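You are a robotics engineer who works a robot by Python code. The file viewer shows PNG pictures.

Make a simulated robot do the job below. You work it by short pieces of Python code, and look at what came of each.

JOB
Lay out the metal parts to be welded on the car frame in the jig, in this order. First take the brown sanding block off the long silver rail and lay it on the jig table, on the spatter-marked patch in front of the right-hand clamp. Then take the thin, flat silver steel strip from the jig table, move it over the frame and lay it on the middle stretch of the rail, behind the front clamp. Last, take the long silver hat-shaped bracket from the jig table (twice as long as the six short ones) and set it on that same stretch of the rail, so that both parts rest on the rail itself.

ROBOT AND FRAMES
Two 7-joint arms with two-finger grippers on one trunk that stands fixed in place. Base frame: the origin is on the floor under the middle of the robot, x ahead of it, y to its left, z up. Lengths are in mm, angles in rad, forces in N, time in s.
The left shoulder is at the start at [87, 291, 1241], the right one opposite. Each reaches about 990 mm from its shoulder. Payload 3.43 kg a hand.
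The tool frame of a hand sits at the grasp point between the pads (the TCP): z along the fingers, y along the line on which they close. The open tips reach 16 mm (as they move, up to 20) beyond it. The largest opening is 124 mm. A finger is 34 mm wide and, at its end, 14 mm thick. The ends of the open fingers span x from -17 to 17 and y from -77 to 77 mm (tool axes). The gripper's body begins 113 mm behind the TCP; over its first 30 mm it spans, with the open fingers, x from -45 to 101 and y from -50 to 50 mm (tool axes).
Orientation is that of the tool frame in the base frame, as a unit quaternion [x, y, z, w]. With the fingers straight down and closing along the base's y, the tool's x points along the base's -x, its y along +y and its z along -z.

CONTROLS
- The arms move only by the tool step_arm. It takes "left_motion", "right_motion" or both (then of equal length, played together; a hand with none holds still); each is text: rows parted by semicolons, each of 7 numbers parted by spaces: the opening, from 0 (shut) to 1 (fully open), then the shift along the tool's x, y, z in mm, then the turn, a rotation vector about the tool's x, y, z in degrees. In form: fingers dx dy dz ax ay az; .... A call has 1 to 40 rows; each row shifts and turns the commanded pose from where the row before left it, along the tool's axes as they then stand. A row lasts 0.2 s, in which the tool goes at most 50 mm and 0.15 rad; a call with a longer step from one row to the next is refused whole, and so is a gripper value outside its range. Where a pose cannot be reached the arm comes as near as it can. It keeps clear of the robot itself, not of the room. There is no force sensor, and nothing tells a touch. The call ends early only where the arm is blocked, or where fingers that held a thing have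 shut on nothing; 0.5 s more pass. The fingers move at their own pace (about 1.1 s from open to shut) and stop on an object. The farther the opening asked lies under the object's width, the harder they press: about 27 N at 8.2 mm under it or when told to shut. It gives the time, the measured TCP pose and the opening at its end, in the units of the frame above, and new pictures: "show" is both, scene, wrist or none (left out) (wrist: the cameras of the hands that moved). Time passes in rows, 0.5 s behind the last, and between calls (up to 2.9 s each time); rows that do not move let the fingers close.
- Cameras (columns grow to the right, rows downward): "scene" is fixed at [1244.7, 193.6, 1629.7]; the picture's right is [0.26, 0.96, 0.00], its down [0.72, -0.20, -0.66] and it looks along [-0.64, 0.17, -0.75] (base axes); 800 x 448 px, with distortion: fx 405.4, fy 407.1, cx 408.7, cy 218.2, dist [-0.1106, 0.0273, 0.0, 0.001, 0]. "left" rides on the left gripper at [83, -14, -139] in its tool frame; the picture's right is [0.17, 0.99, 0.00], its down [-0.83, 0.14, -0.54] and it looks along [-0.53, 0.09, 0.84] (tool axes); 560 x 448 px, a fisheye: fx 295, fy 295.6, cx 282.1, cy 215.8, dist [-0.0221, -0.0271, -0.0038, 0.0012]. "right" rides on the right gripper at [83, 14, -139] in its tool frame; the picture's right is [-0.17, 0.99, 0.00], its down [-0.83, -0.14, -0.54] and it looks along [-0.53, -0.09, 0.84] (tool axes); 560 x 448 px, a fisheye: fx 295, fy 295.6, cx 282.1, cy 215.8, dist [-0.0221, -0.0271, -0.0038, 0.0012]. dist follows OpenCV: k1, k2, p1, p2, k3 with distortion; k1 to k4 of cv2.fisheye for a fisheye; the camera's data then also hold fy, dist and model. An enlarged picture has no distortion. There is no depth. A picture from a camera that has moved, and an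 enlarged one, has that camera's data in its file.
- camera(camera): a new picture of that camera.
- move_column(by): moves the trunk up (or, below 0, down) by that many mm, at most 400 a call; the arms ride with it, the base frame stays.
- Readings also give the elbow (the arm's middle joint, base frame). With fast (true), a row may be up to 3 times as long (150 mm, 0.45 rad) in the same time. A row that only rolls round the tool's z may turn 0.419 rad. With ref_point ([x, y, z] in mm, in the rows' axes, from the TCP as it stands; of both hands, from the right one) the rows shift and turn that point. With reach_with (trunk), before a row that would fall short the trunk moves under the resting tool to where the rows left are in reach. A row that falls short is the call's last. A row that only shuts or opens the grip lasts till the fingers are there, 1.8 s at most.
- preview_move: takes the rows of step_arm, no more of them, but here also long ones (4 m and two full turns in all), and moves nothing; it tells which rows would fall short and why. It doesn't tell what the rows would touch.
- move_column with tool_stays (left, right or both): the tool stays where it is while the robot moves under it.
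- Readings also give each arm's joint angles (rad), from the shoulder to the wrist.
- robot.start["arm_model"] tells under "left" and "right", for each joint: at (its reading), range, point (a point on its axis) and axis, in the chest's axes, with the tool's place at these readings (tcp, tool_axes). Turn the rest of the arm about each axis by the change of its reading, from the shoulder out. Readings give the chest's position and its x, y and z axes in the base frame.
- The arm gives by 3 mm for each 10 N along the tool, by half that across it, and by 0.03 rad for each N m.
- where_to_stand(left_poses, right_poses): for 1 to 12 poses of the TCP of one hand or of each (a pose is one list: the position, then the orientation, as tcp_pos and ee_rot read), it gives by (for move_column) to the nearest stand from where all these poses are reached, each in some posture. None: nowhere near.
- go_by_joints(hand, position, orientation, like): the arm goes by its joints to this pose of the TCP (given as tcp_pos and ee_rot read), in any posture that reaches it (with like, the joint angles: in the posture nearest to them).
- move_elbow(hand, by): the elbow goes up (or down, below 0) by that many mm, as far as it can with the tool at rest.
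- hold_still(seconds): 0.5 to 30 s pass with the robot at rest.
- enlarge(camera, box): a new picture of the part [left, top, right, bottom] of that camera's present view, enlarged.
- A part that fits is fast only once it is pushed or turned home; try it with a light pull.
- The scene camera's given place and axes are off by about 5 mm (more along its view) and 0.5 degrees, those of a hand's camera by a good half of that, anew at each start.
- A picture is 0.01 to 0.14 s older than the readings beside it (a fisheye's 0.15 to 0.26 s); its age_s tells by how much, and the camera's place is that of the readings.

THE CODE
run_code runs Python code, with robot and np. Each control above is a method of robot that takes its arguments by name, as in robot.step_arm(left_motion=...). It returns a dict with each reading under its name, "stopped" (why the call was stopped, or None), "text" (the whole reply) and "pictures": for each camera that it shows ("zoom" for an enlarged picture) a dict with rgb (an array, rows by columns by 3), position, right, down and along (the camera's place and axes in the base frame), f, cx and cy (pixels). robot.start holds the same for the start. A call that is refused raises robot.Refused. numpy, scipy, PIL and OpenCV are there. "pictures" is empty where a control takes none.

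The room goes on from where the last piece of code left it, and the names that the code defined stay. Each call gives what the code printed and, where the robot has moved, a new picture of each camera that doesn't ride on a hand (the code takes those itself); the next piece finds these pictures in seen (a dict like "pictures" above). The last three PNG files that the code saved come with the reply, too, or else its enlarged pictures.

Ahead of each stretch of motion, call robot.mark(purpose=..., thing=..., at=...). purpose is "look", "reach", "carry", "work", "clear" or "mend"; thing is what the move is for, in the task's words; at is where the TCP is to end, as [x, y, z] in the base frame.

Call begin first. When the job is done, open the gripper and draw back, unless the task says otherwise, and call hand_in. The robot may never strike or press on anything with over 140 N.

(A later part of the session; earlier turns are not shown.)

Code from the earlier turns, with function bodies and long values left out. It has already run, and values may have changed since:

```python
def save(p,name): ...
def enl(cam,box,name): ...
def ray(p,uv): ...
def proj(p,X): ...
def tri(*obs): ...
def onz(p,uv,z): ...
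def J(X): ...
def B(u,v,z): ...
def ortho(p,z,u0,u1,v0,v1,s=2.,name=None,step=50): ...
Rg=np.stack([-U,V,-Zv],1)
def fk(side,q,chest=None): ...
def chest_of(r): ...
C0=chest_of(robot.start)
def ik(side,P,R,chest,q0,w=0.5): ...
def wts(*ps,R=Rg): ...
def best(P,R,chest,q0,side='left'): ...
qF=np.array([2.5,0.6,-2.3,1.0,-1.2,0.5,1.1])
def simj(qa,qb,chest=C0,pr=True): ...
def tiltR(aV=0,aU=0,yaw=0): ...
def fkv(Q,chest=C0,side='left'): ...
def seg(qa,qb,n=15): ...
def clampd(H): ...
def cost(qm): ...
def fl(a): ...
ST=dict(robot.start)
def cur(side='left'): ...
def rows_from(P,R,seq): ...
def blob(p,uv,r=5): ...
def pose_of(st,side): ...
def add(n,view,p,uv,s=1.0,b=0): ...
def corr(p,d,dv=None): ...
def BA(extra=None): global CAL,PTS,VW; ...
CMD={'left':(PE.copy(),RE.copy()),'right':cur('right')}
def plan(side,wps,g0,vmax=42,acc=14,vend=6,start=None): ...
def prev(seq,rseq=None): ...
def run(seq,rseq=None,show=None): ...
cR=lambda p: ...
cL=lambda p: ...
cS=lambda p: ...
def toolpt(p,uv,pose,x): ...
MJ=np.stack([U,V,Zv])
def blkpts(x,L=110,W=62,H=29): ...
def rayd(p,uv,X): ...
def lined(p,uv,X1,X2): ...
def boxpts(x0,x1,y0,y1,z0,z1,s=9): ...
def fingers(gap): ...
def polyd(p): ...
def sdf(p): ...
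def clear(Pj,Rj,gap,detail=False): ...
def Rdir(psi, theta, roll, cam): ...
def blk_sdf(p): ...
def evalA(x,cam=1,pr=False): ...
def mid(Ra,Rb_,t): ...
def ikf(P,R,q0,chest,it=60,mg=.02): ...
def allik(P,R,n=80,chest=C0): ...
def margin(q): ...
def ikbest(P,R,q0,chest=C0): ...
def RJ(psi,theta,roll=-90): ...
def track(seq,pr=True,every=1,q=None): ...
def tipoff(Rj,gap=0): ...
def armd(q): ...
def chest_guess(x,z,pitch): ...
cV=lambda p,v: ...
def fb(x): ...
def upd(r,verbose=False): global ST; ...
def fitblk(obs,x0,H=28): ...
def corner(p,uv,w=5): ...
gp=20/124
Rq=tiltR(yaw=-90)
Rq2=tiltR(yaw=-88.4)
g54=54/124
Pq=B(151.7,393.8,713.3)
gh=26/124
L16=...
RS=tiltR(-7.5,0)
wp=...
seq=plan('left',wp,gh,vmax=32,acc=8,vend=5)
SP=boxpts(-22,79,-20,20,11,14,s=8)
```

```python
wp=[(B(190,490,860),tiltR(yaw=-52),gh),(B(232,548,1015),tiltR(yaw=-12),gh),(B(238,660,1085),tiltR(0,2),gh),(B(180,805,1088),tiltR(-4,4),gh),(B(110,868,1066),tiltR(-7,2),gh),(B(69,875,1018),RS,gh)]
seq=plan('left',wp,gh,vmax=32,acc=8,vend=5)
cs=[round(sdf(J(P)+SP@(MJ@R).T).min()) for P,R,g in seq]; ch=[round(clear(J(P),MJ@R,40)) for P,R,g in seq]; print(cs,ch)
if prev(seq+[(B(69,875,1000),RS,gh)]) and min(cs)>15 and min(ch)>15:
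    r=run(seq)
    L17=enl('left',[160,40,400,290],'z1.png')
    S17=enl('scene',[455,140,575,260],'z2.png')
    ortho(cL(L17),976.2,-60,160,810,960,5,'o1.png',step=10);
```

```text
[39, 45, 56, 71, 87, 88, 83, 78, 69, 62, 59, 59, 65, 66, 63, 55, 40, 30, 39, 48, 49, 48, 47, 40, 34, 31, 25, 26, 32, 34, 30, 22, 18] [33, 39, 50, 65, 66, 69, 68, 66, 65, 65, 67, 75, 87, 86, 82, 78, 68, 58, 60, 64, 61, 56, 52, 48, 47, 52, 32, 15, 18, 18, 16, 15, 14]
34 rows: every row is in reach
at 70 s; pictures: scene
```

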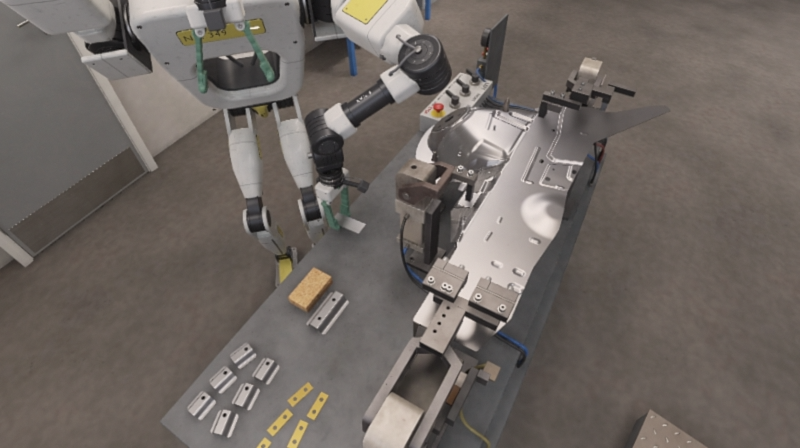

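```python
r=run(seq)
L17=enl('left',[160,40,400,290],'z1.png')
S17=enl('scene',[455,140,575,260],'z2.png')
ortho(cL(L17),976.2,-60,160,810,960,5,'o1.png',step=10);
```

```text
t 77.3 jig [  67.6   873.98 1015.3 ] gap 40.0 q [ 2.6   0.78 -2.35  1.02 -1.26  0.58  1.  ] chest [69.7, -0.3, 1251.7] []
stopped None err(jig) [-1.4  -1.02 -2.7 ] rot err deg [ 0.18 -0.15 -0.11]
z1.png (560, 560, 3) {'position': [584.9, 632.7, 1142.2], 'right': [0.5802, 0.814, -0.0258], 'down': [0.6321, -0.4302, 0.6444], 'along': [0.5135, -0.3902, -0.7642], 'f': 546.7, 'cx': 285.6, 'cy': 409.4, 'age_s': 0.215}
z2.png (448, 800, 3) {'position': [1244.7, 193.6, 1629.7], 'right': [0.2643, 0.9645, 0.0], 'down': [0.723, -0.1981, -0.6618], 'along': [-0.6383, 0.1749, -0.7497], 'f': 1488.2, 'cx': 3.1, 'cy': 292.2, 'age_s': 0.035}
at 77 s; pictures: scene, z1.png, z2.png, o1.png
```

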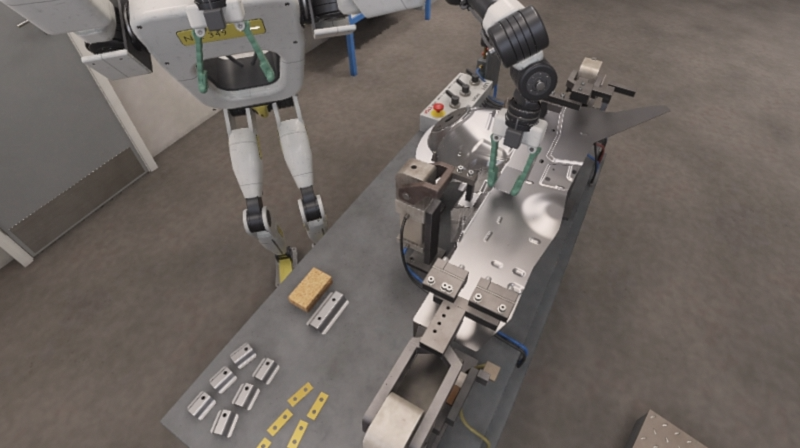

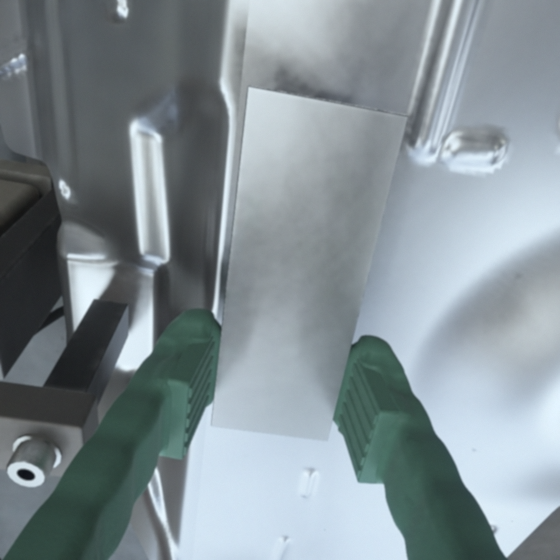

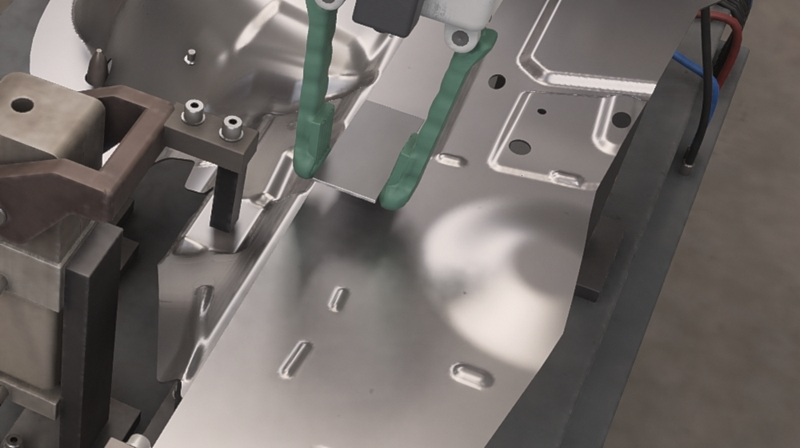

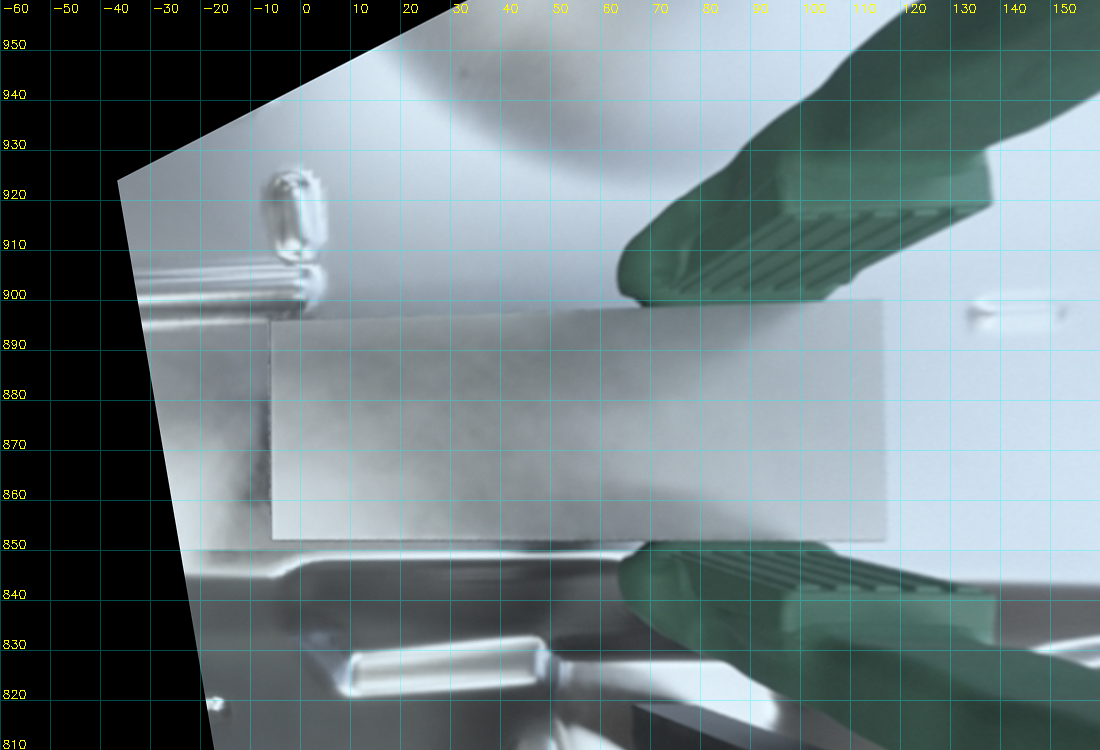

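```python
Pr=B(69.5,875.5,1002.3)
seq=plan('left',[(Pr,RS,gh)],gh,vmax=7,acc=5,vend=1.5)
r=run(seq)
L18=enl('left',[160,40,400,290],'z1.png')
S18=enl('scene',[470,160,550,230],'z2.png')
```

```text
t 78.4 jig [  69.86  872.99 1001.2 ] gap 40.0 q [ 2.57  0.79 -2.34  1.03 -1.24  0.56  1.02] chest [69.6, -0.8, 1251.8] []
stopped None err(jig) [ 0.36 -2.51 -1.1 ] rot err deg [ 0.05  0.15 -0.1 ]
z1.png (560, 560, 3) {'position': [586.9, 630.6, 1129.6], 'right': [0.5801, 0.8142, -0.0211], 'down': [0.6315, -0.4333, 0.643], 'along': [0.5144, -0.3864, -0.7655], 'f': 546.7, 'cx': 285.6, 'cy': 409.4, 'age_s': 0.229}
z2.png (448, 800, 3) {'position': [1244.7, 193.6, 1629.7], 'right': [0.2643, 0.9645, 0.0], 'down': [0.723, -0.1981, -0.6618], 'along': [-0.6383, 0.1749, -0.7497], 'f': 2569.0, 'cx': -248.8, 'cy': 372.5, 'age_s': 0.016}
at 78 s; pictures: scene, z1.png, z2.png
```

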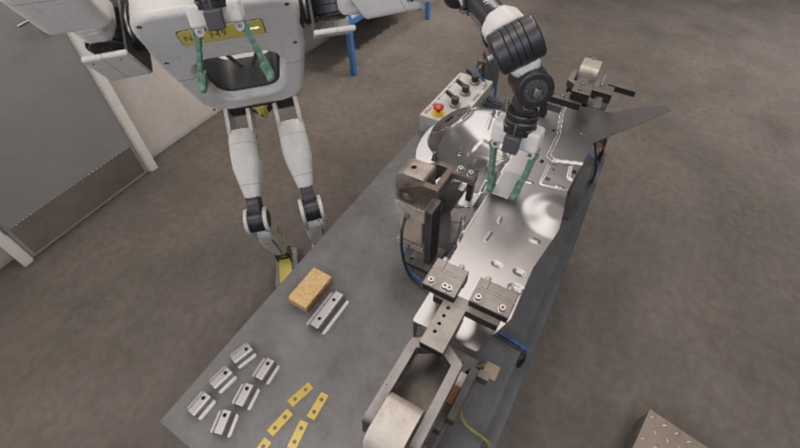

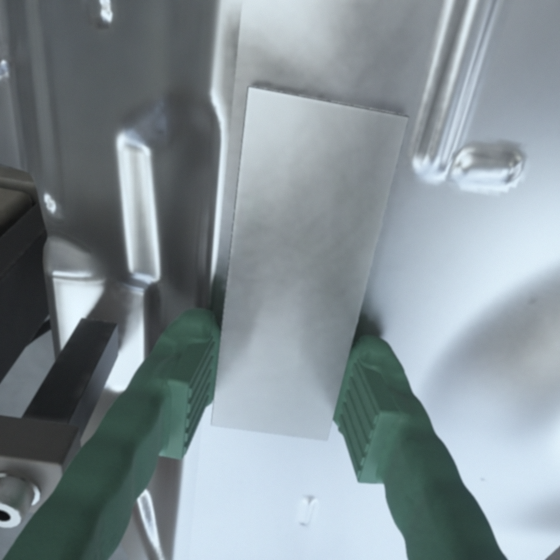

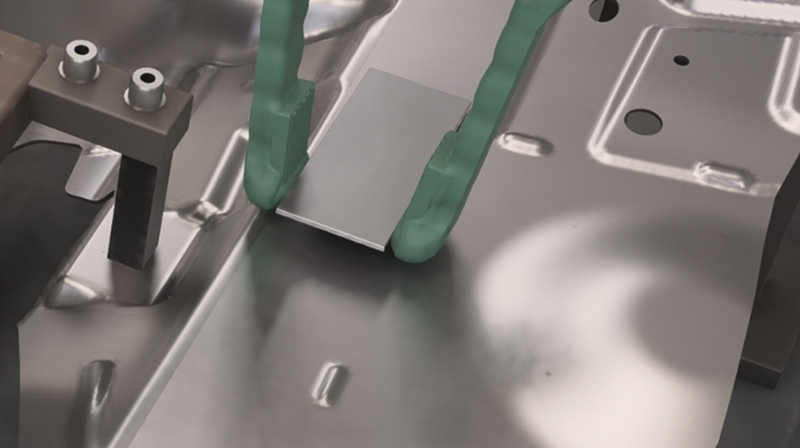

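```python
Pr=B(69.3,876,1000.8)
r=run([(Pr,RS,gh),(Pr,RS,38/124),(Pr,RS,42/124),(Pr,RS,45.5/124),(Pr,RS,50/124)])
L18=enl('left',[160,40,400,290],'z1.png')
S18=enl('scene',[470,160,550,230],'z2.png')
ortho(cL(L18),977.3,-60,160,810,960,5,'o1.png',step=10);
```

```text
t 79.7 jig [  69.37  875.33 1003.  ] gap 49.5 q [ 2.57  0.8  -2.33  1.04 -1.24  0.55  1.02] chest [68.7, 0.0, 1251.8] []
stopped None err(jig) [ 0.07 -0.67  2.2 ] rot err deg [-0.49 -0.25 -0.17]
z1.png (560, 560, 3) {'position': [585.8, 631.4, 1129.1], 'right': [0.5795, 0.8149, -0.0143], 'down': [0.6275, -0.4349, 0.6458], 'along': [0.5201, -0.3833, -0.7633], 'f': 546.7, 'cx': 285.6, 'cy': 409.4, 'age_s': 0.226}
z2.png (448, 800, 3) {'position': [1244.7, 193.6, 1629.7], 'right': [0.2643, 0.9645, 0.0], 'down': [0.723, -0.1981, -0.6618], 'along': [-0.6383, 0.1749, -0.7497], 'f': 2569.0, 'cx': -248.8, 'cy': 372.5, 'age_s': 0.046}
at 80 s; pictures: scene, z1.png, z2.png, o1.png
```

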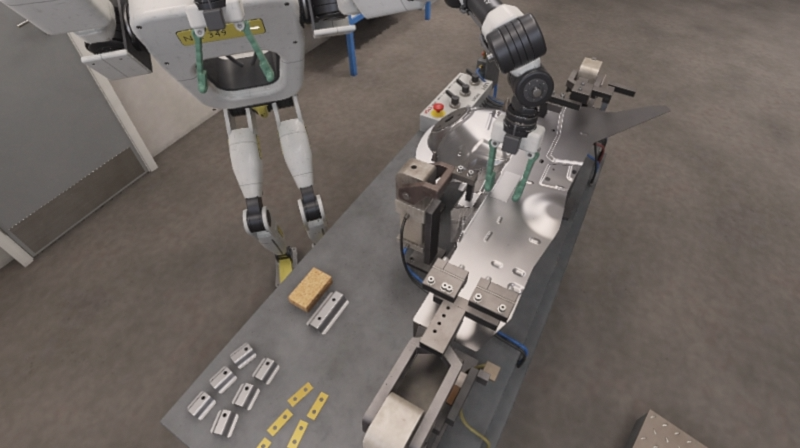

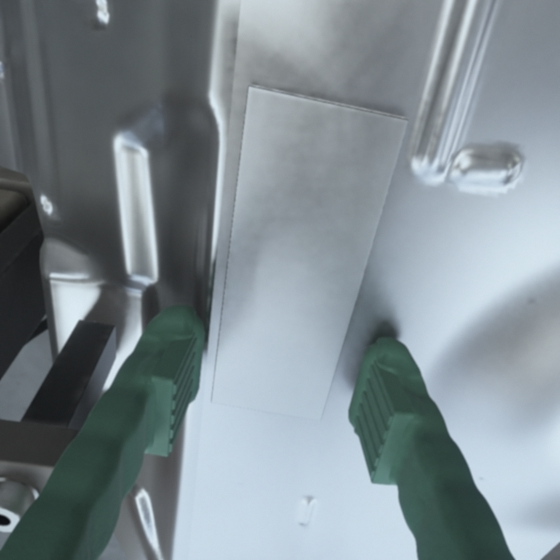

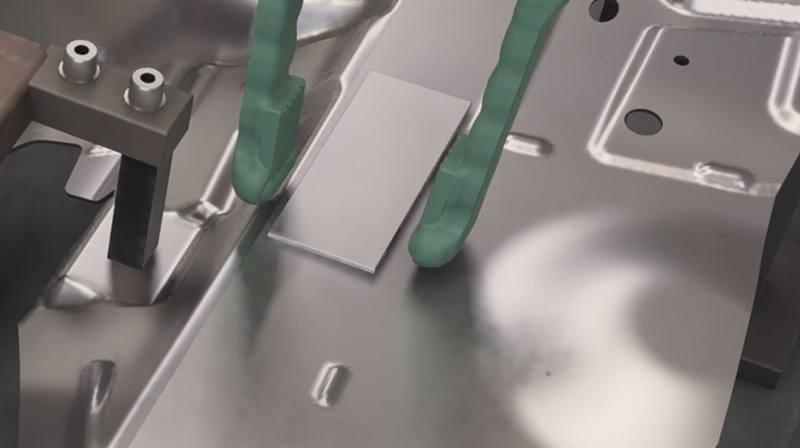

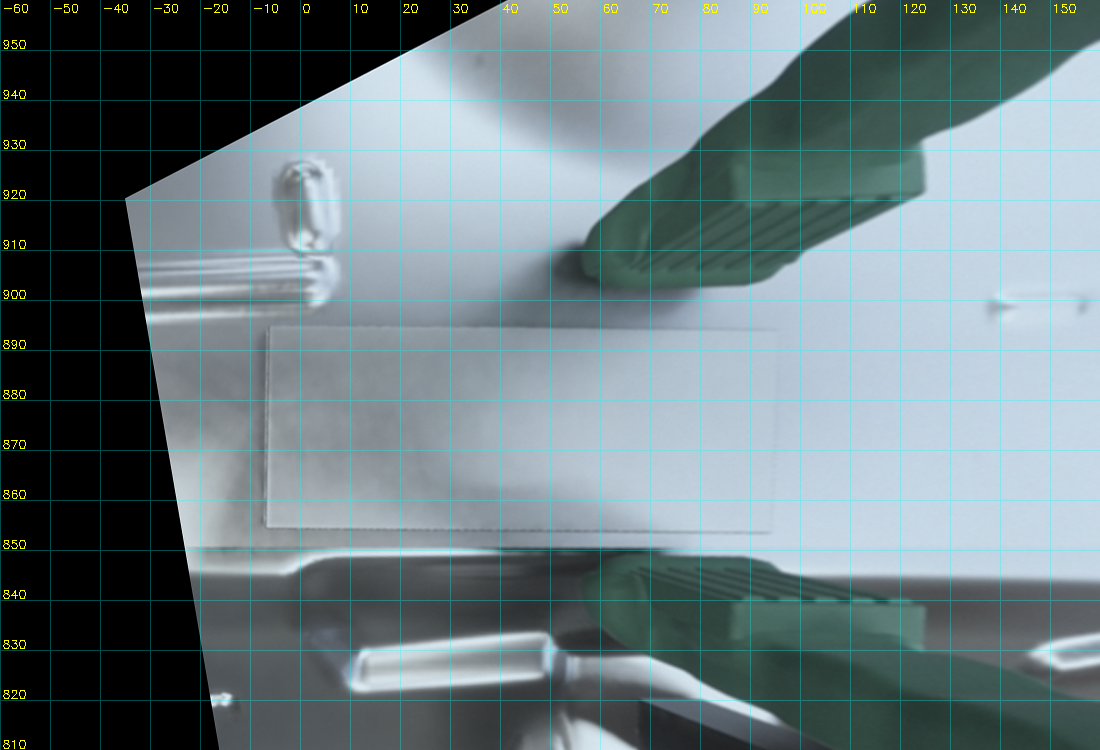

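```python
g50=50/124; g45=45/124
wp=[(B(72,876,1030),RS,g50),(B(110,864,1068),tiltR(-6,2),g50),(B(185,790,1085),tiltR(-3,3),g50),(B(285,660,1050),Rg,g50),(B(375,595,900),Rg,g45),(B(405,580,762),Rg,g45)]
seq=plan('left',wp,g50,vmax=44,acc=12,vend=6)
track(seq,every=3); print([round(clear(J(P),MJ@R,50)) for P,R,g in seq])
for u,v in ((140,884),(150,884),(156,884),(156,890)):
    sq=seq+[(B(405,580,725),Rg,0),(B(385,590,880),Rg,0),(B(300,660,1050),Rg,0),(B(215,790,1075),tiltR(-4,4),0),(B(u+5,v-8,1035),tiltR(-2,2),0),(B(u,v,1005),Rg,0)]
    print(u,v,end=' '); prev(sq); print(best(B(u,v,1005),Rg,C0,qF))
```

```text
[  70.  876. 1010.] [ 2.58  0.78 -2.34  1.01 -1.25  0.58  1.  ] 0.0 el [ 355.  544. 1353.] w5 [  52.  839. 1323.] armclr 225 ('cbar', 'f-1', 10.7)
[ 124.  850. 1074.] [ 2.66  0.65 -2.32  1.02 -1.35  0.58  1.08] 0.0 el [ 371.  505. 1390.] w5 [ 116.  799. 1385.] armclr 286 ('cbar', 'f-1', 17.2)
[ 213.  757. 1082.] [ 2.66  0.52 -2.19  1.2  -1.4   0.51  1.38] 0.0 el [ 392.  459. 1406.] w5 [ 210.  705. 1395.] armclr 298 ('carm', 'f-1', 45.8)
[ 288.  657. 1048.] [ 2.57  0.37 -2.07  1.29 -1.39  0.5   1.64] 0.0 el [ 422.  406. 1392.] w5 [ 285.  619. 1364.] armclr 289 ('carm', 'f+1', 93.3)
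[355. 607. 951.] [ 2.39  0.21 -2.06  1.21 -1.27  0.41  1.77] 0.0 el [ 457.  345. 1333.] w5 [ 348.  576. 1270.] armclr 226 ('carm', 'cam', 101.0)
[393. 585. 834.] [ 2.18  0.06 -2.12  0.99 -1.14  0.35  1.77] 0.0 el [ 472.  288. 1252.] w5 [ 388.  557. 1154.] armclr 159 ('cable', 'cam', 87.2)
[404. 580. 768.] [ 2.05 -0.03 -2.19  0.8  -1.06  0.37  1.73] 0.0 el [ 468.  255. 1201.] w5 [ 400.  551. 1088.] armclr 130 ('table', 'f-1', 49.4)
[405. 580. 762.] [ 2.04 -0.03 -2.2   0.78 -1.06  0.37  1.72] 0.0 el [ 467.  252. 1196.] w5 [ 401.  551. 1082.] armclr 129 ('table', 'f-1', 43.5)
[11, 13, 12, 17, 41, 44, 46, 56, 72, 93, 98, 94, 101, 104, 100, 87, 86, 63, 49, 44]
140 884 26 rows: every row is in reach
(array([ 2.38,  0.37, -2.62,  0.47, -1.33,  0.95,  0.88]), np.float64(-0.049727710193102855), np.float64(1.7101032083169916e-05))
150 884 26 rows: left hand would fall short: row 26 (row 26: joint 3 at its end (1 is at the shoulder); short by 8.0 mm and 0.017 rad; another posture of the arm reaches the last pose; with reach_with the robot looks for a place from which the rows are in reach)
(array([ 2.38,  0.34, -2.68,  0.49, -1.26,  1.01,  0.95]), np.float64(-0.11757039081045281), np.float64(1.0988660213091839e-05))
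156 884 26 rows: left hand would fall short: row 26 (row 26: joint 3 at its end (1 is at the shoulder); short by 16.0 mm and 0.035 rad; another posture of the arm reaches the last pose; with reach_with the robot looks for a place from which the rows are in reach)
(array([ 2.38,  0.33, -2.72,  0.49, -1.22,  1.04,  0.99]), np.float64(-0.15383424602682347), np.float64(2.4546916816090726e-09))
156 890 26 rows: left hand would fall short: row 26 (row 26: joint 3 at its end (1 is at the shoulder); short by 28.0 mm and 0.052 rad; another posture of the arm reaches the last pose; with reach_with the robot looks for a place from which the rows are in reach)
(array([ 2.38,  0.32, -2.79,  0.49, -1.14,  1.1 ,  1.05]), np.float64(-0.22481015521195963), np.float64(9.569423706574158e-07))
at 80 s; pictures: scene
```

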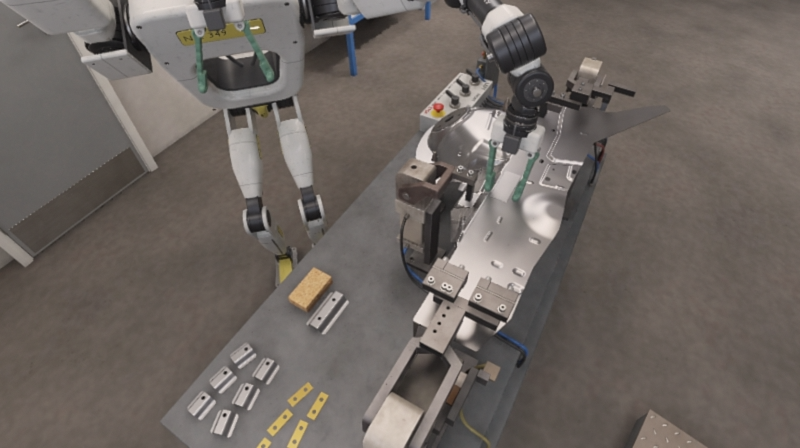

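```python
wp=[(B(72,878,1030),RS,g50),(B(110,868,1068),tiltR(-6,2),g50),(B(185,790,1085),tiltR(-3,3),g50),(B(280,660,1050),Rg,g50),(B(360,595,900),Rg,g45),(B(387,580.5,762),Rg,g45)]
seq=plan('left',wp,g50,vmax=44,acc=12,vend=6)
oks=[]
for u,v in ((131,887),(135,890)):
    sq=seq+[(B(387,580,725),Rg,0),(B(370,590,880),Rg,0),(B(290,660,1050),Rg,0),(B(205,790,1075),tiltR(-4,4),0),(B(u+5,v-8,1035),tiltR(-2,2),0),(B(u,v,1005),Rg,0)]
    oks.append(prev(sq))
if oks[0]:
    robot.mark(purpose='clear',thing='thin flat silver steel strip',at=fl(B(110,868,1068)))
    robot.mark(purpose='reach',thing='long silver hat-shaped bracket',at=fl(B(386,578.5,724.5)))
    r=run(seq)
    L19=enl('left',[160,70,400,310],'z1.png')
    ortho(cL(L19),718.7,300,500,490,640,5,'o1.png',step=10)
    S19=enl('scene',[455,150,575,270],'z2.png')
```

```text
26 rows: every row is in reach
26 rows: left hand would fall short: row 26 (row 26: joint 3 at its end (1 is at the shoulder); short by 9.0 mm and 0.017 rad; another posture of the arm reaches the last pose; with reach_with the robot looks for a place from which the rows are in reach)
t 84.0 jig [385.66 578.41 762.5 ] gap 46.0 q [ 2.08  0.04 -2.21  0.95 -1.    0.33  1.8 ] chest [69.0, 0.4, 1252.1] []
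stopped None err(jig) [-1.34 -2.09  0.5 ] rot err deg [ 0.32 -0.13  0.18]
z1.png (560, 560, 3) {'position': [614.1, 186.1, 900.4], 'right': [0.5839, 0.8118, -0.0052], 'down': [0.685, -0.4893, 0.5399], 'along': [0.4356, -0.3188, -0.8417], 'f': 580.3, 'cx': 285.5, 'cy': 347.0, 'age_s': 0.215}
z2.png (448, 800, 3) {'position': [1244.7, 193.6, 1629.7], 'right': [0.2643, 0.9645, 0.0], 'down': [0.723, -0.1981, -0.6618], 'along': [-0.6383, 0.1749, -0.7497], 'f': 1490.4, 'cx': 2.9, 'cy': 254.7, 'age_s': 0.035}
at 84 s; pictures: scene, z1.png, o1.png, z2.png
```

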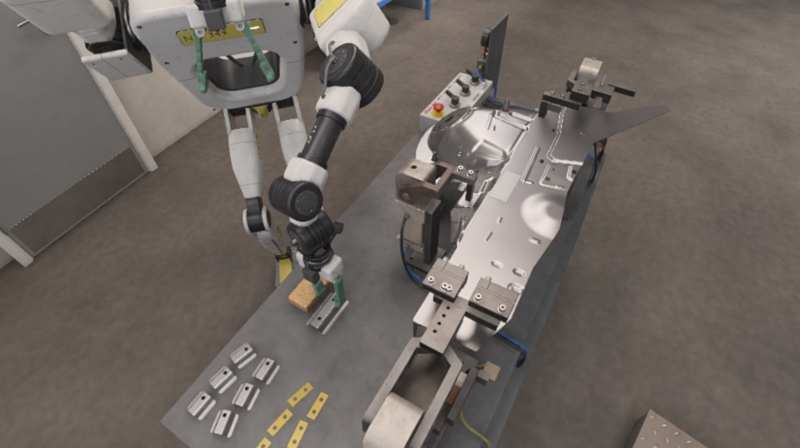

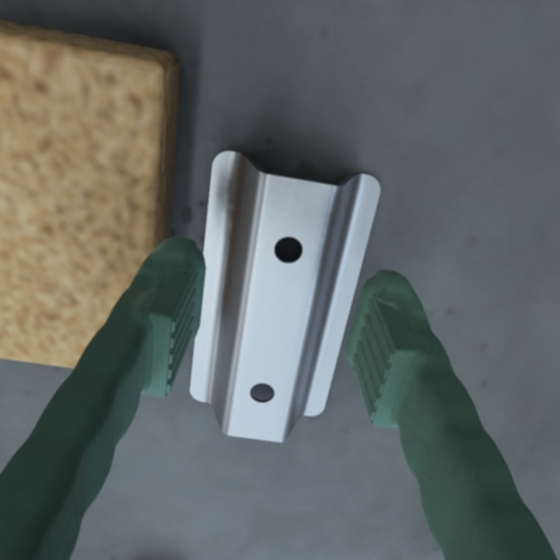

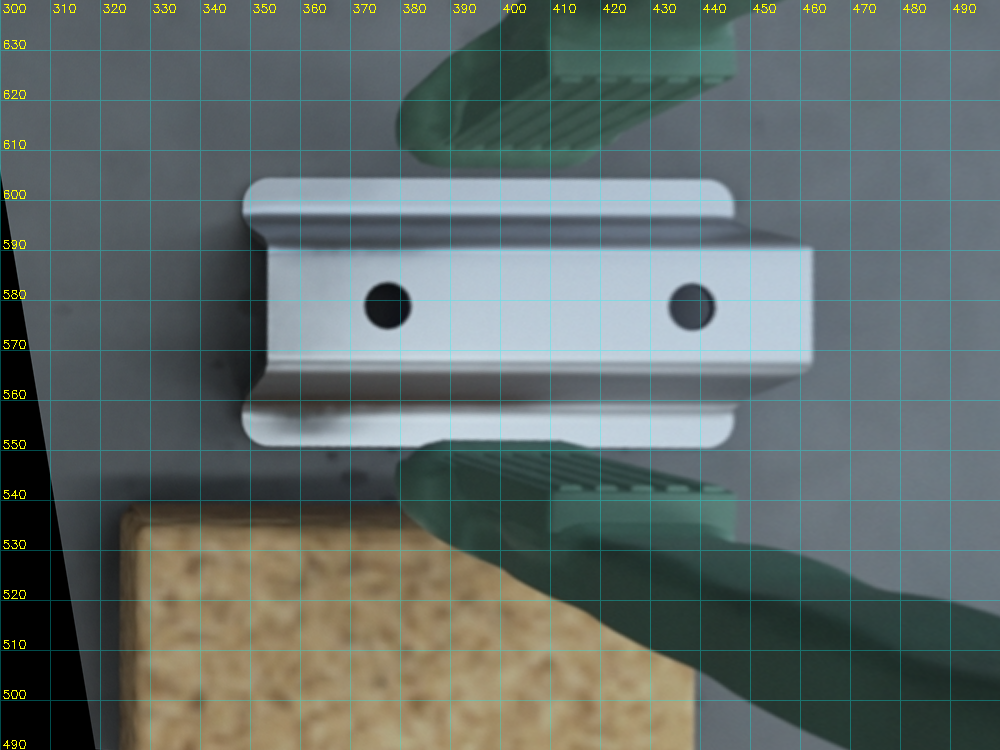

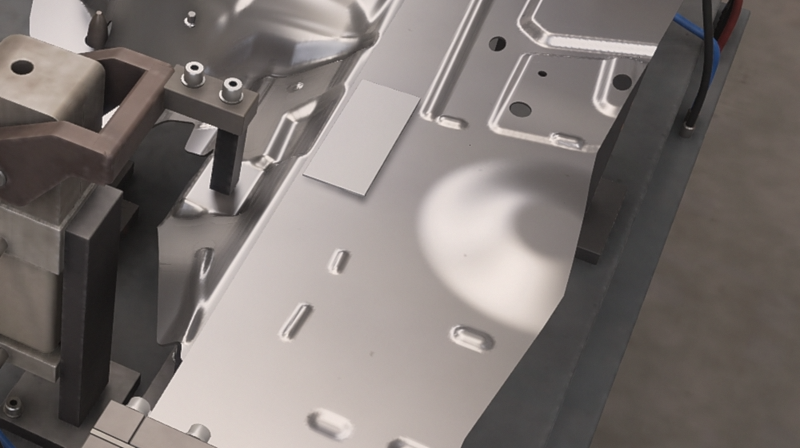

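```python
Pk=B(384,581.7,725.3); g43=42.5/124
seq=plan('left',[(B(384.5,582,745),Rg,g43),(Pk,Rg,g43)],g43,vmax=12,acc=8,vend=3)
r=run(seq)
e=J(cur()[0]-Pk)
if abs(e[2])<2.5:
    r=run([(Pk,Rg,36/124),(Pk,Rg,30/124),(Pk,Rg,12/124)])
GK=cur()
L20=enl('left',[160,90,400,330],'z1.png')
S20=enl('scene',[280,255,370,345],'z2.png')
```

```text
t 85.3 jig [382.97 579.26 723.7 ] gap 42.4 q [ 2.    0.01 -2.23  0.86 -0.97  0.33  1.77] chest [69.1, 0.4, 1252.1] []
stopped None err(jig) [-1.03 -2.44 -1.6 ] rot err deg [ 0.32 -0.13  0.18]
t 86.9 jig [384.03 579.62 724.4 ] gap 35.6 q [ 2.    0.01 -2.23  0.85 -0.97  0.33  1.76] chest [69.1, 0.4, 1252.1] []
stopped None err(jig) [ 0.03 -2.08 -0.9 ] rot err deg [ 0.32 -0.13  0.18]
z1.png (560, 560, 3) {'position': [613.3, 188.6, 864.2], 'right': [0.5823, 0.8129, -0.0041], 'down': [0.6855, -0.4884, 0.54], 'along': [0.437, -0.3173, -0.8417], 'f': 597.9, 'cx': 285.5, 'cy': 295.3, 'age_s': 0.224}
z2.png (448, 800, 3) {'position': [1244.7, 193.6, 1629.7], 'right': [0.2643, 0.9645, 0.0], 'down': [0.723, -0.1981, -0.6618], 'along': [-0.6383, 0.1749, -0.7497], 'f': 1966.2, 'cx': 813.4, 'cy': -178.3, 'age_s': 0.044}
at 87 s; pictures: scene, z1.png, z2.png
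```

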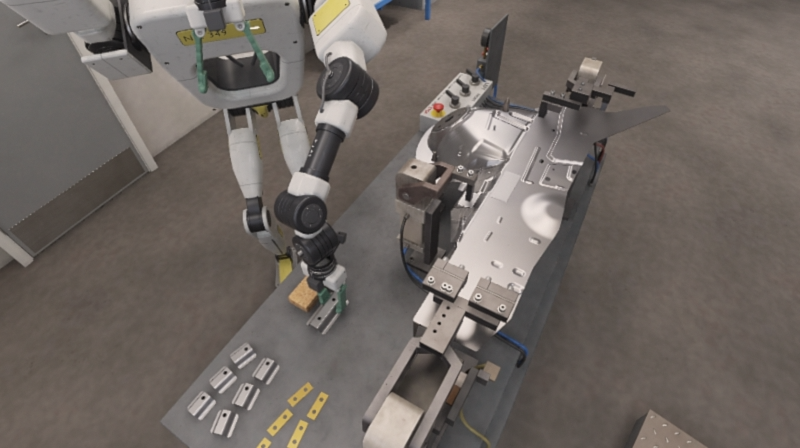

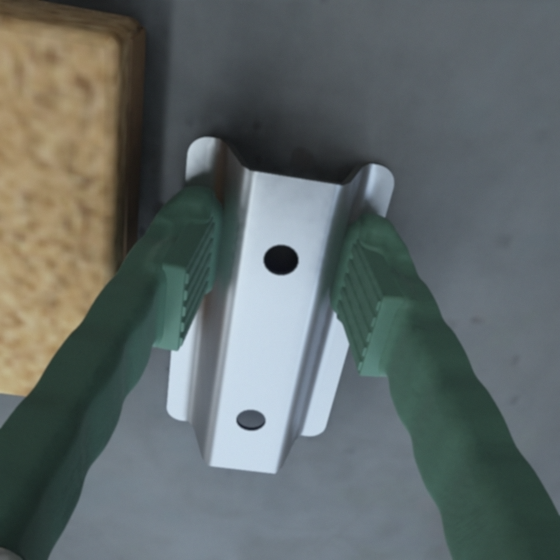

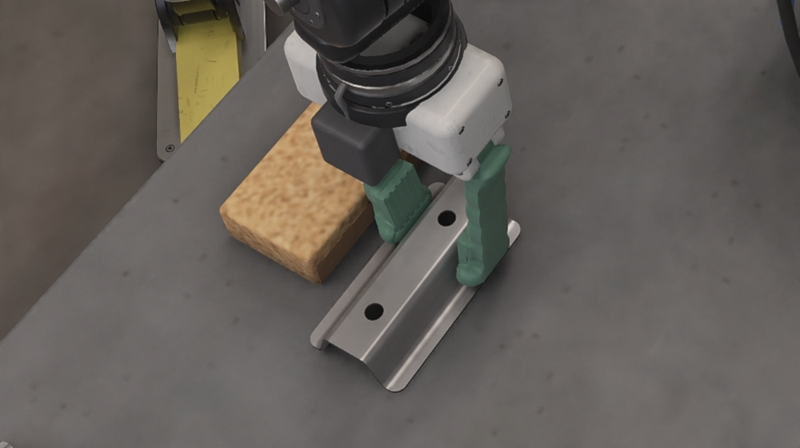

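```python
gk=12/124
robot.mark(purpose='carry',thing='long silver hat-shaped bracket',at=fl(B(129,886,1005)))
r=run([(Pk+B(0,0,3),Rg,gk),(Pk+B(0,1,9),Rg,gk),(Pk+B(0,3,16),Rg,gk),(Pk+B(-1,4,20),Rg,gk)])
def holes(p): return np.array([blob(p,(281,260),r=24),blob(p,(251,419),r=22)]).ravel()
L21=enl('left',[160,90,400,330],'z1.png')
robot.hold_still(seconds=1.0)
L22=enl('left',[160,90,400,330],'z2.png')
print(holes(L20),holes(L21),holes(L22))
```

```text
t 88.2 jig [383.75 583.58 744.5 ] gap 11.9 q [ 2.05  0.04 -2.21  0.9  -1.    0.32  1.77] chest [69.1, 0.3, 1252.1] ['stopped in row 4 (left hand): the held thing left the tool; the commanded pose is now the measured one']
stopped stopped in row 4 (left hand): the held thing left the tool; the commanded pose is now the measured one err(jig) [ 0.75 -2.12 -0.8 ] rot err deg [ 0.06 -0.15  0.28]
z1.png (560, 560, 3) {'position': [616.2, 190.9, 884.4], 'right': [0.5833, 0.8123, -0.0], 'down': [0.6832, -0.4906, 0.5409], 'along': [0.4393, -0.3156, -0.8411], 'f': 597.9, 'cx': 285.5, 'cy': 295.3, 'age_s': 0.214}
z2.png (560, 560, 3) {'position': [616.2, 191.0, 884.2], 'right': [0.5833, 0.8124, -0.0003], 'down': [0.6835, -0.4905, 0.5407], 'along': [0.439, -0.3156, -0.8413], 'f': 597.9, 'cx': 285.5, 'cy': 295.3, 'age_s': 0.245}
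[280.4  259.87 250.53 420.57] [271.92 237.99 251.41 429.3 ] [272.15 237.66 249.36 429.7 ]
at 89 s; pictures: scene, z1.png, z2.png
```

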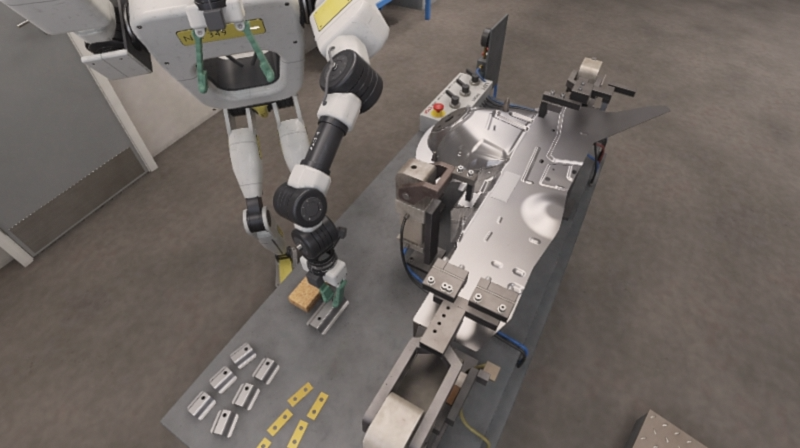

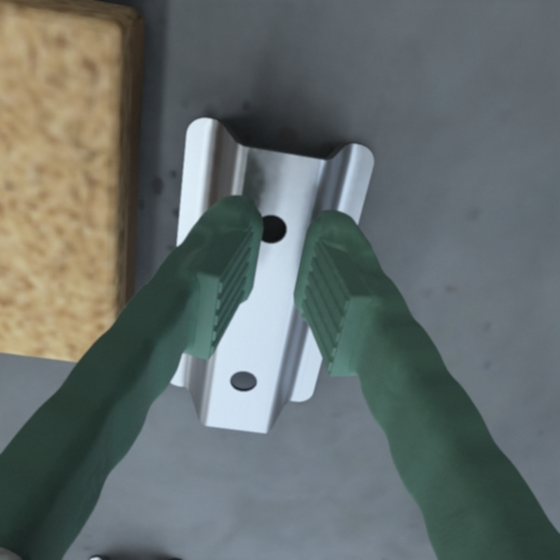

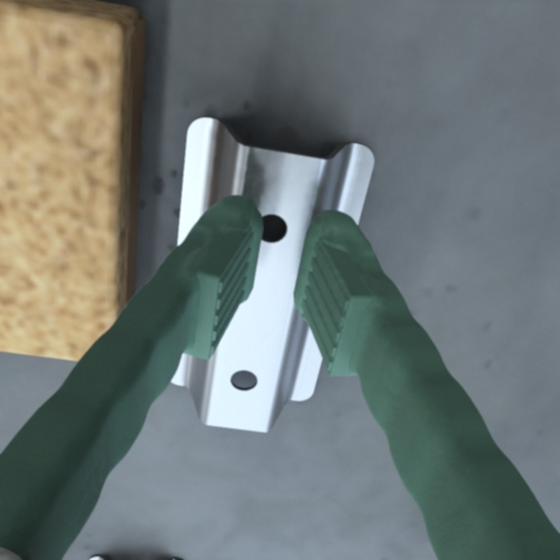

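```python
CMD['left']=cur()
p=cL(L22); H=np.array([J(onz(p,uv,718.7)) for uv in [(272,228),(243.5,380),(247,146),(327,158),(267,432),(207,426)]]); print(H,H[2:].mean(0))
qF2=qF.copy(); qF2[6]=-.6
for aV,aU in ((0,2),(0,3),(0,4),(-1,3),(0,5)):
    print(aV,aU,[round(best(B(156,884,z),tiltR(aV,aU,-90),C0,qF2)[1],2) for z in (1005,1020)])
Rk=tiltR(yaw=-90); cu,cv=H[2:,:2].mean(0)
seq=plan('left',[(B(386,583,762),tiltR(yaw=-5),.2),(B(398,582,772),tiltR(yaw=-50),.75),(B(cu+1,cv+2,756),Rk,1.)],gk,vmax=46,acc=16,vend=10)
for aU in (3,4):
    prev(seq+[(B(cu,cv,723),Rk,1),(B(385,590,880),Rk,0),(B(300,660,1050),Rk,0),(B(225,790,1075),tiltR(-3,6,-90),0),(B(160,880,1030),tiltR(0,5,-90),0),(B(156,886,1006),tiltR(0,aU,-90),0)])
```

```text
[[380.28 580.62 718.7 ]
 [442.16 579.66 718.7 ]
 [355.97 569.72 718.7 ]
 [355.71 592.83 718.7 ]
 [466.62 591.89 718.7 ]
 [467.25 568.78 718.7 ]] [411.39 580.8  718.7 ]
0 2 [np.float64(0.03), np.float64(-0.04)]
0 3 [np.float64(0.11), np.float64(0.07)]
0 4 [np.float64(0.15), np.float64(0.12)]
-1 3 [np.float64(0.14), np.float64(0.11)]
0 5 [np.float64(0.17), np.float64(0.15)]
21 rows: every row is in reach
21 rows: every row is in reach
at 89 s; pictures: scene
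```

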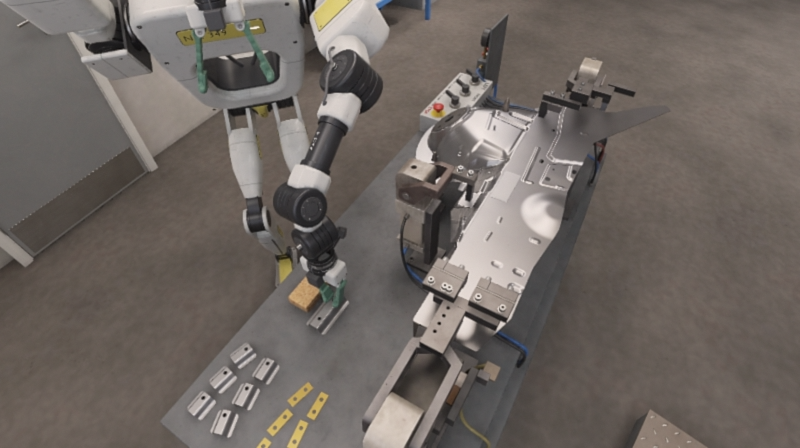

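```python
Rk=tiltR(yaw=-90.5)
robot.mark(purpose='mend',thing='long silver hat-shaped bracket',at=fl(B(411,580.5,722.5)))
seq=plan('left',[(B(386,583,760),tiltR(yaw=-5),.2),(B(399,582,765),tiltR(yaw=-50),.75),(B(411.3,582.3,747),Rk,1.)],gk,vmax=46,acc=16,vend=10)
if prev(seq):
    r=run(seq)
    L23=enl('left',[130,80,430,300],'z1.png')
    S23=enl('scene',[280,255,380,355],'z2.png')
```

```text
15 rows: every row is in reach
t 92.4 jig [410.69 582.51 748.4 ] gap 121.9 q [ 2.02 -0.07 -2.25  0.71 -1.02  0.42  0.15] chest [68.4, -0.2, 1251.1] []
stopped None err(jig) [-0.61  0.21  1.4 ] rot err deg [-0.26  0.02 -0.17]
z1.png (560, 560, 3) {'position': [753.0, 189.9, 887.5], 'right': [0.81, -0.5864, 0.0031], 'down': [-0.4955, -0.6816, 0.5386], 'along': [-0.3136, -0.4378, -0.8426], 'f': 450.3, 'cx': 284.9, 'cy': 333.0, 'age_s': 0.244}
z2.png (448, 800, 3) {'position': [1244.7, 193.6, 1629.7], 'right': [0.2643, 0.9645, 0.0], 'down': [0.723, -0.1981, -0.6618], 'along': [-0.6383, 0.1749, -0.7497], 'f': 1765.3, 'cx': 749.9, 'cy': -160.1, 'age_s': 0.03}
at 92 s; pictures: scene, z1.png, z2.png
```

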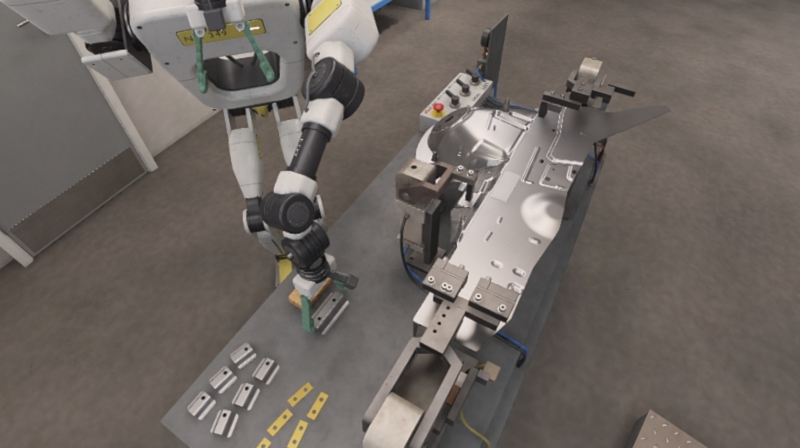

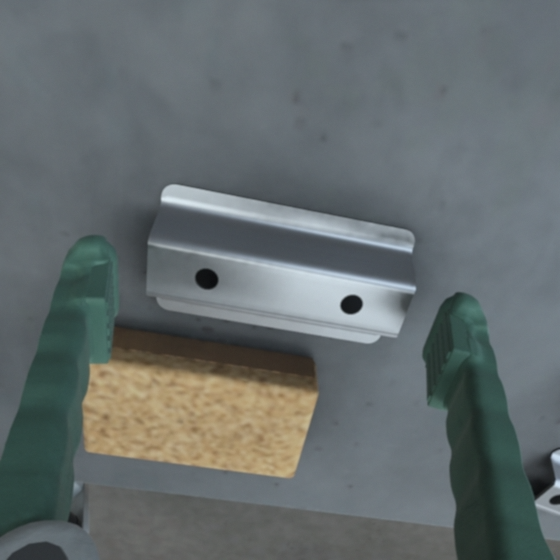

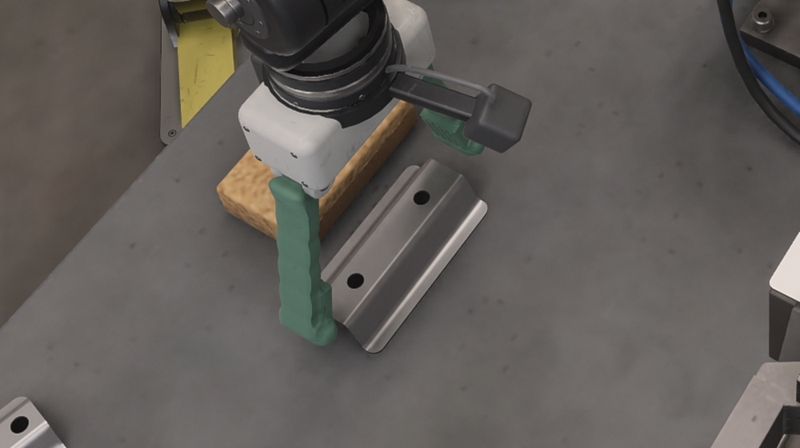

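```python
def toolcam(p):
    rr=np.array([.1664,.9861,0]); dd=np.array([-.8295,.14,-.5407]); aa=np.cross(rr,dd)
    return corr({**p,'position':np.array([83.3,-14.,-139.]),'right':rr,'down':dd,'along':aa},CAL['L'])
pt=toolcam(L23); zt=747.5-718.7
H=np.array([onz(pt,uv,zt) for uv in [(207,278.5),(351.5,304),(148,242),(416,290),(397,337),(146,295)]]); print(H,H[:2].mean(0),H[2:].mean(0))
pt=toolcam(L16); print('strip in grip',np.array([onz(pt,uv,13.5) for uv in [(248,87),(408,116),(327,440),(211,427)]]))
pt=toolcam(L20); print('bracket in first grip',np.array([onz(pt,uv,724.6-718.7) for uv in [(280.4,259.9),(250.5,420)]]))
```

```text
[[ -0.37 -31.35  28.8 ]
 [ -1.99  30.17  28.8 ]
 [ 11.54 -55.38  28.8 ]
 [  9.02  55.06  28.8 ]
 [-14.86  54.27  28.8 ]
 [-12.34 -56.06  28.8 ]] [-1.18 -0.59 28.8 ] [-1.66 -0.53 28.8 ]
strip in grip [[ 77.79 -21.31  13.5 ]
 [ 78.3   18.46  13.5 ]
 [-21.47  19.21  13.5 ]
 [-22.79 -20.64  13.5 ]]
bracket in first grip [[  4.49  -1.08   5.9 ]
 [-57.24  -0.95   5.9 ]]
at 92 s; pictures: none, as the robot has not moved
```

```python
Rk=tiltR(yaw=-91.8); Pk=B(411.8,581.7,722.8); gk=95/124
seq=plan('left',[(Pk,Rk,1.)],1.,vmax=10,acc=7,vend=3)
r=run(seq)
e=J(cur()[0]-Pk)
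if e[2]<2.5:
    r=run([(Pk,Rk,116/124),(Pk,Rk,110/124),(Pk,Rk,gk)]); GK=cur()
    L24=enl('left',[130,100,430,320],'z1.png')
    if ST['left_finger_gap']>105:
        robot.mark(purpose='carry',thing='long silver hat-shaped bracket',at=fl(B(156,885,1005)))
        r=run([(Pk+B(0,0,3),Rk,gk),(Pk+B(0,1,9),Rk,gk),(Pk+B(-1,3,17),Rk,gk),(Pk+B(-2,4,22),Rk,gk)])
        L25=enl('left',[130,100,430,320],'z2.png')
        S25=enl('scene',[280,255,380,355],'z3.png')
```

```text
t 93.7 jig [412.95 580.68 723.6 ] gap 121.9 q [ 1.96 -0.11 -2.3   0.61 -0.98  0.46  0.11] chest [68.3, -0.2, 1251.1] []
stopped None err(jig) [ 1.15 -1.02  0.8 ] rot err deg [-0.15  0.06 -0.34]
t 95.0 jig [412.81 580.39 723.8 ] gap 110.6 q [ 1.96 -0.11 -2.3   0.62 -0.98  0.45  0.11] chest [68.3, -0.3, 1251.1] []
stopped None err(jig) [ 1.01 -1.31  1.  ] rot err deg [-0.26  0.02 -0.34]
z1.png (560, 560, 3) {'position': [752.6, 187.9, 864.2], 'right': [0.7994, -0.6008, 0.0032], 'down': [-0.5073, -0.6721, 0.5393], 'along': [-0.3219, -0.4328, -0.8421], 'f': 463.6, 'cx': 284.7, 'cy': 292.1, 'age_s': 0.237}
t 96.3 jig [409.98 586.76 745.7 ] gap 110.6 q [ 2.01 -0.07 -2.26  0.69 -1.01  0.43  0.12] chest [68.4, -0.2, 1251.1] []
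stopped None err(jig) [0.18 1.06 0.9 ] rot err deg [-0.21 -0.08 -0.34]
z2.png (560, 560, 3) {'position': [754.8, 191.9, 885.4], 'right': [0.7997, -0.6004, 0.0024], 'down': [-0.5067, -0.6728, 0.539], 'along': [-0.322, -0.4322, -0.8423], 'f': 463.6, 'cx': 284.7, 'cy': 292.1, 'age_s': 0.217}
z3.png (448, 800, 3) {'position': [1244.7, 193.6, 1629.7], 'right': [0.2643, 0.9645, 0.0], 'down': [0.723, -0.1981, -0.6618], 'along': [-0.6383, 0.1749, -0.7497], 'f': 1765.3, 'cx': 749.9, 'cy': -160.1, 'age_s': 0.037}
at 96 s; pictures: scene, z1.png, z2.png, z3.png
```

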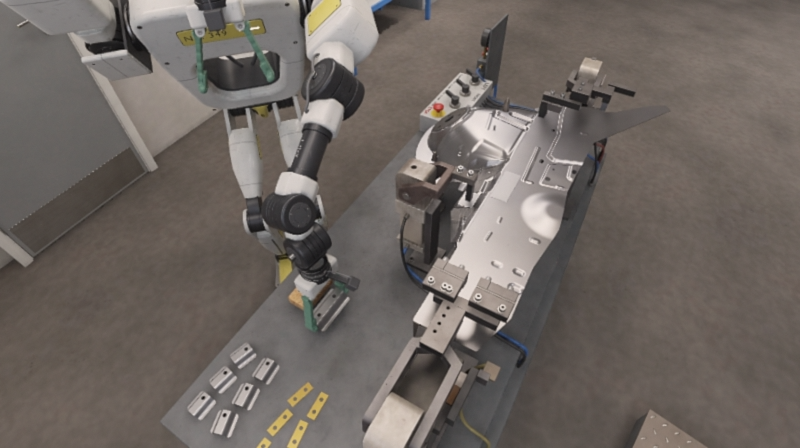

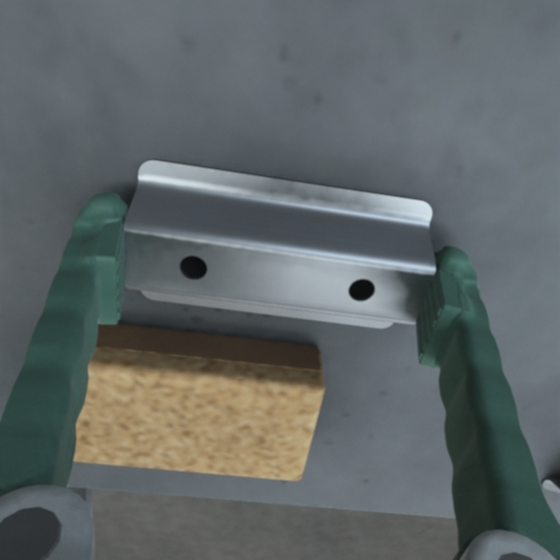

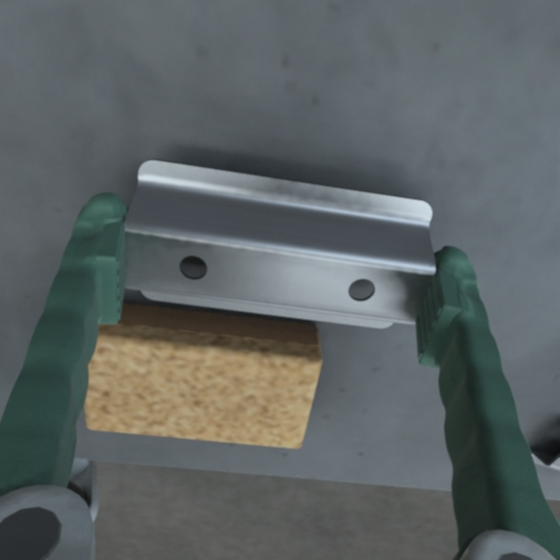

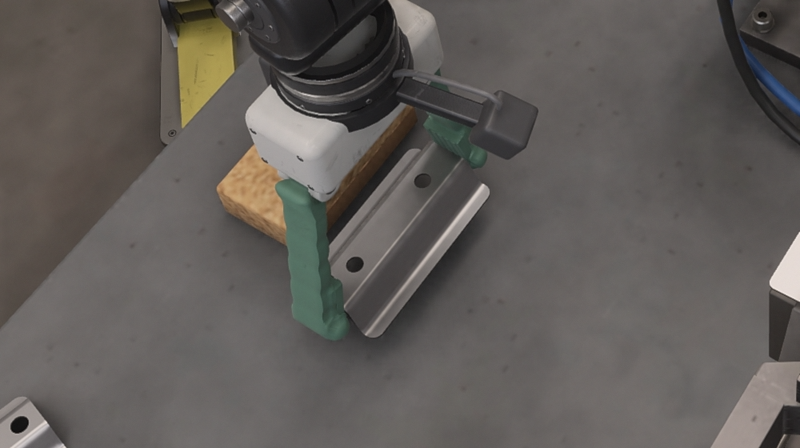

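```python
RK=tiltR(0,3,-90)
wp=[(B(385,600,870),tiltR(0,0,-91),gk),(B(325,655,1025),tiltR(0,1,-90),gk),(B(255,745,1088),tiltR(-2,5,-90),gk),(B(190,838,1078),tiltR(-2,7,-90),gk),(B(162,876,1045),tiltR(0,5,-90),gk),(B(157,883,1020),tiltR(0,3.6,-90),gk)]
seq=plan('left',wp,gk,vmax=32,acc=8,vend=5)
KP=boxpts(-31,31,-56,56,5,28,s=8)
cs=[round(sdf(J(P)+KP@(MJ@R).T).min()) for P,R,g in seq]; ch=[round(clear(J(P),MJ@R,111)) for P,R,g in seq]; print(cs,ch)
if prev(seq+[(B(156,884,1006),RK,gk)]) and min(cs)>12 and min(ch)>12:
    r=run(seq)
    L26=enl('left',[110,80,450,340],'z1.png')
    S26=enl('scene',[450,160,570,280],'z2.png')
    ortho(cL(L26),978,20,240,810,960,5,'o1.png',step=10);
```

```text
[24, 38, 59, 87, 103, 95, 87, 77, 68, 65, 72, 84, 71, 60, 51, 44, 37, 34, 43, 26, 16, 23, 27, 19, 14] [32, 46, 67, 95, 94, 86, 77, 66, 56, 58, 72, 72, 59, 51, 49, 47, 45, 46, 37, 22, 26, 36, 37, 28, 23]
26 rows: every row is in reach
t 101.6 jig [ 157.05  881.83 1020.4 ] gap 110.6 q [ 2.49  0.43 -2.52  0.72 -1.25  0.74 -0.51] chest [69.9, -0.1, 1252.3] []
stopped None err(jig) [ 0.05 -1.17  0.4 ] rot err deg [-0.12  0.57  0.03]
z1.png (560, 560, 3) {'position': [777.0, 574.5, 1164.9], 'right': [0.8131, -0.5819, 0.0149], 'down': [-0.5168, -0.7099, 0.4782], 'along': [-0.2677, -0.3966, -0.8781], 'f': 381.7, 'cx': 284.5, 'cy': 291.4, 'age_s': 0.221}
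z2.png (448, 800, 3) {'position': [1244.7, 193.6, 1629.7], 'right': [0.2643, 0.9645, 0.0], 'down': [0.723, -0.1981, -0.6618], 'along': [-0.6383, 0.1749, -0.7497], 'f': 1491.5, 'cx': 21.6, 'cy': 217.3, 'age_s': 0.041}
at 102 s; pictures: scene, z1.png, z2.png, o1.png
```

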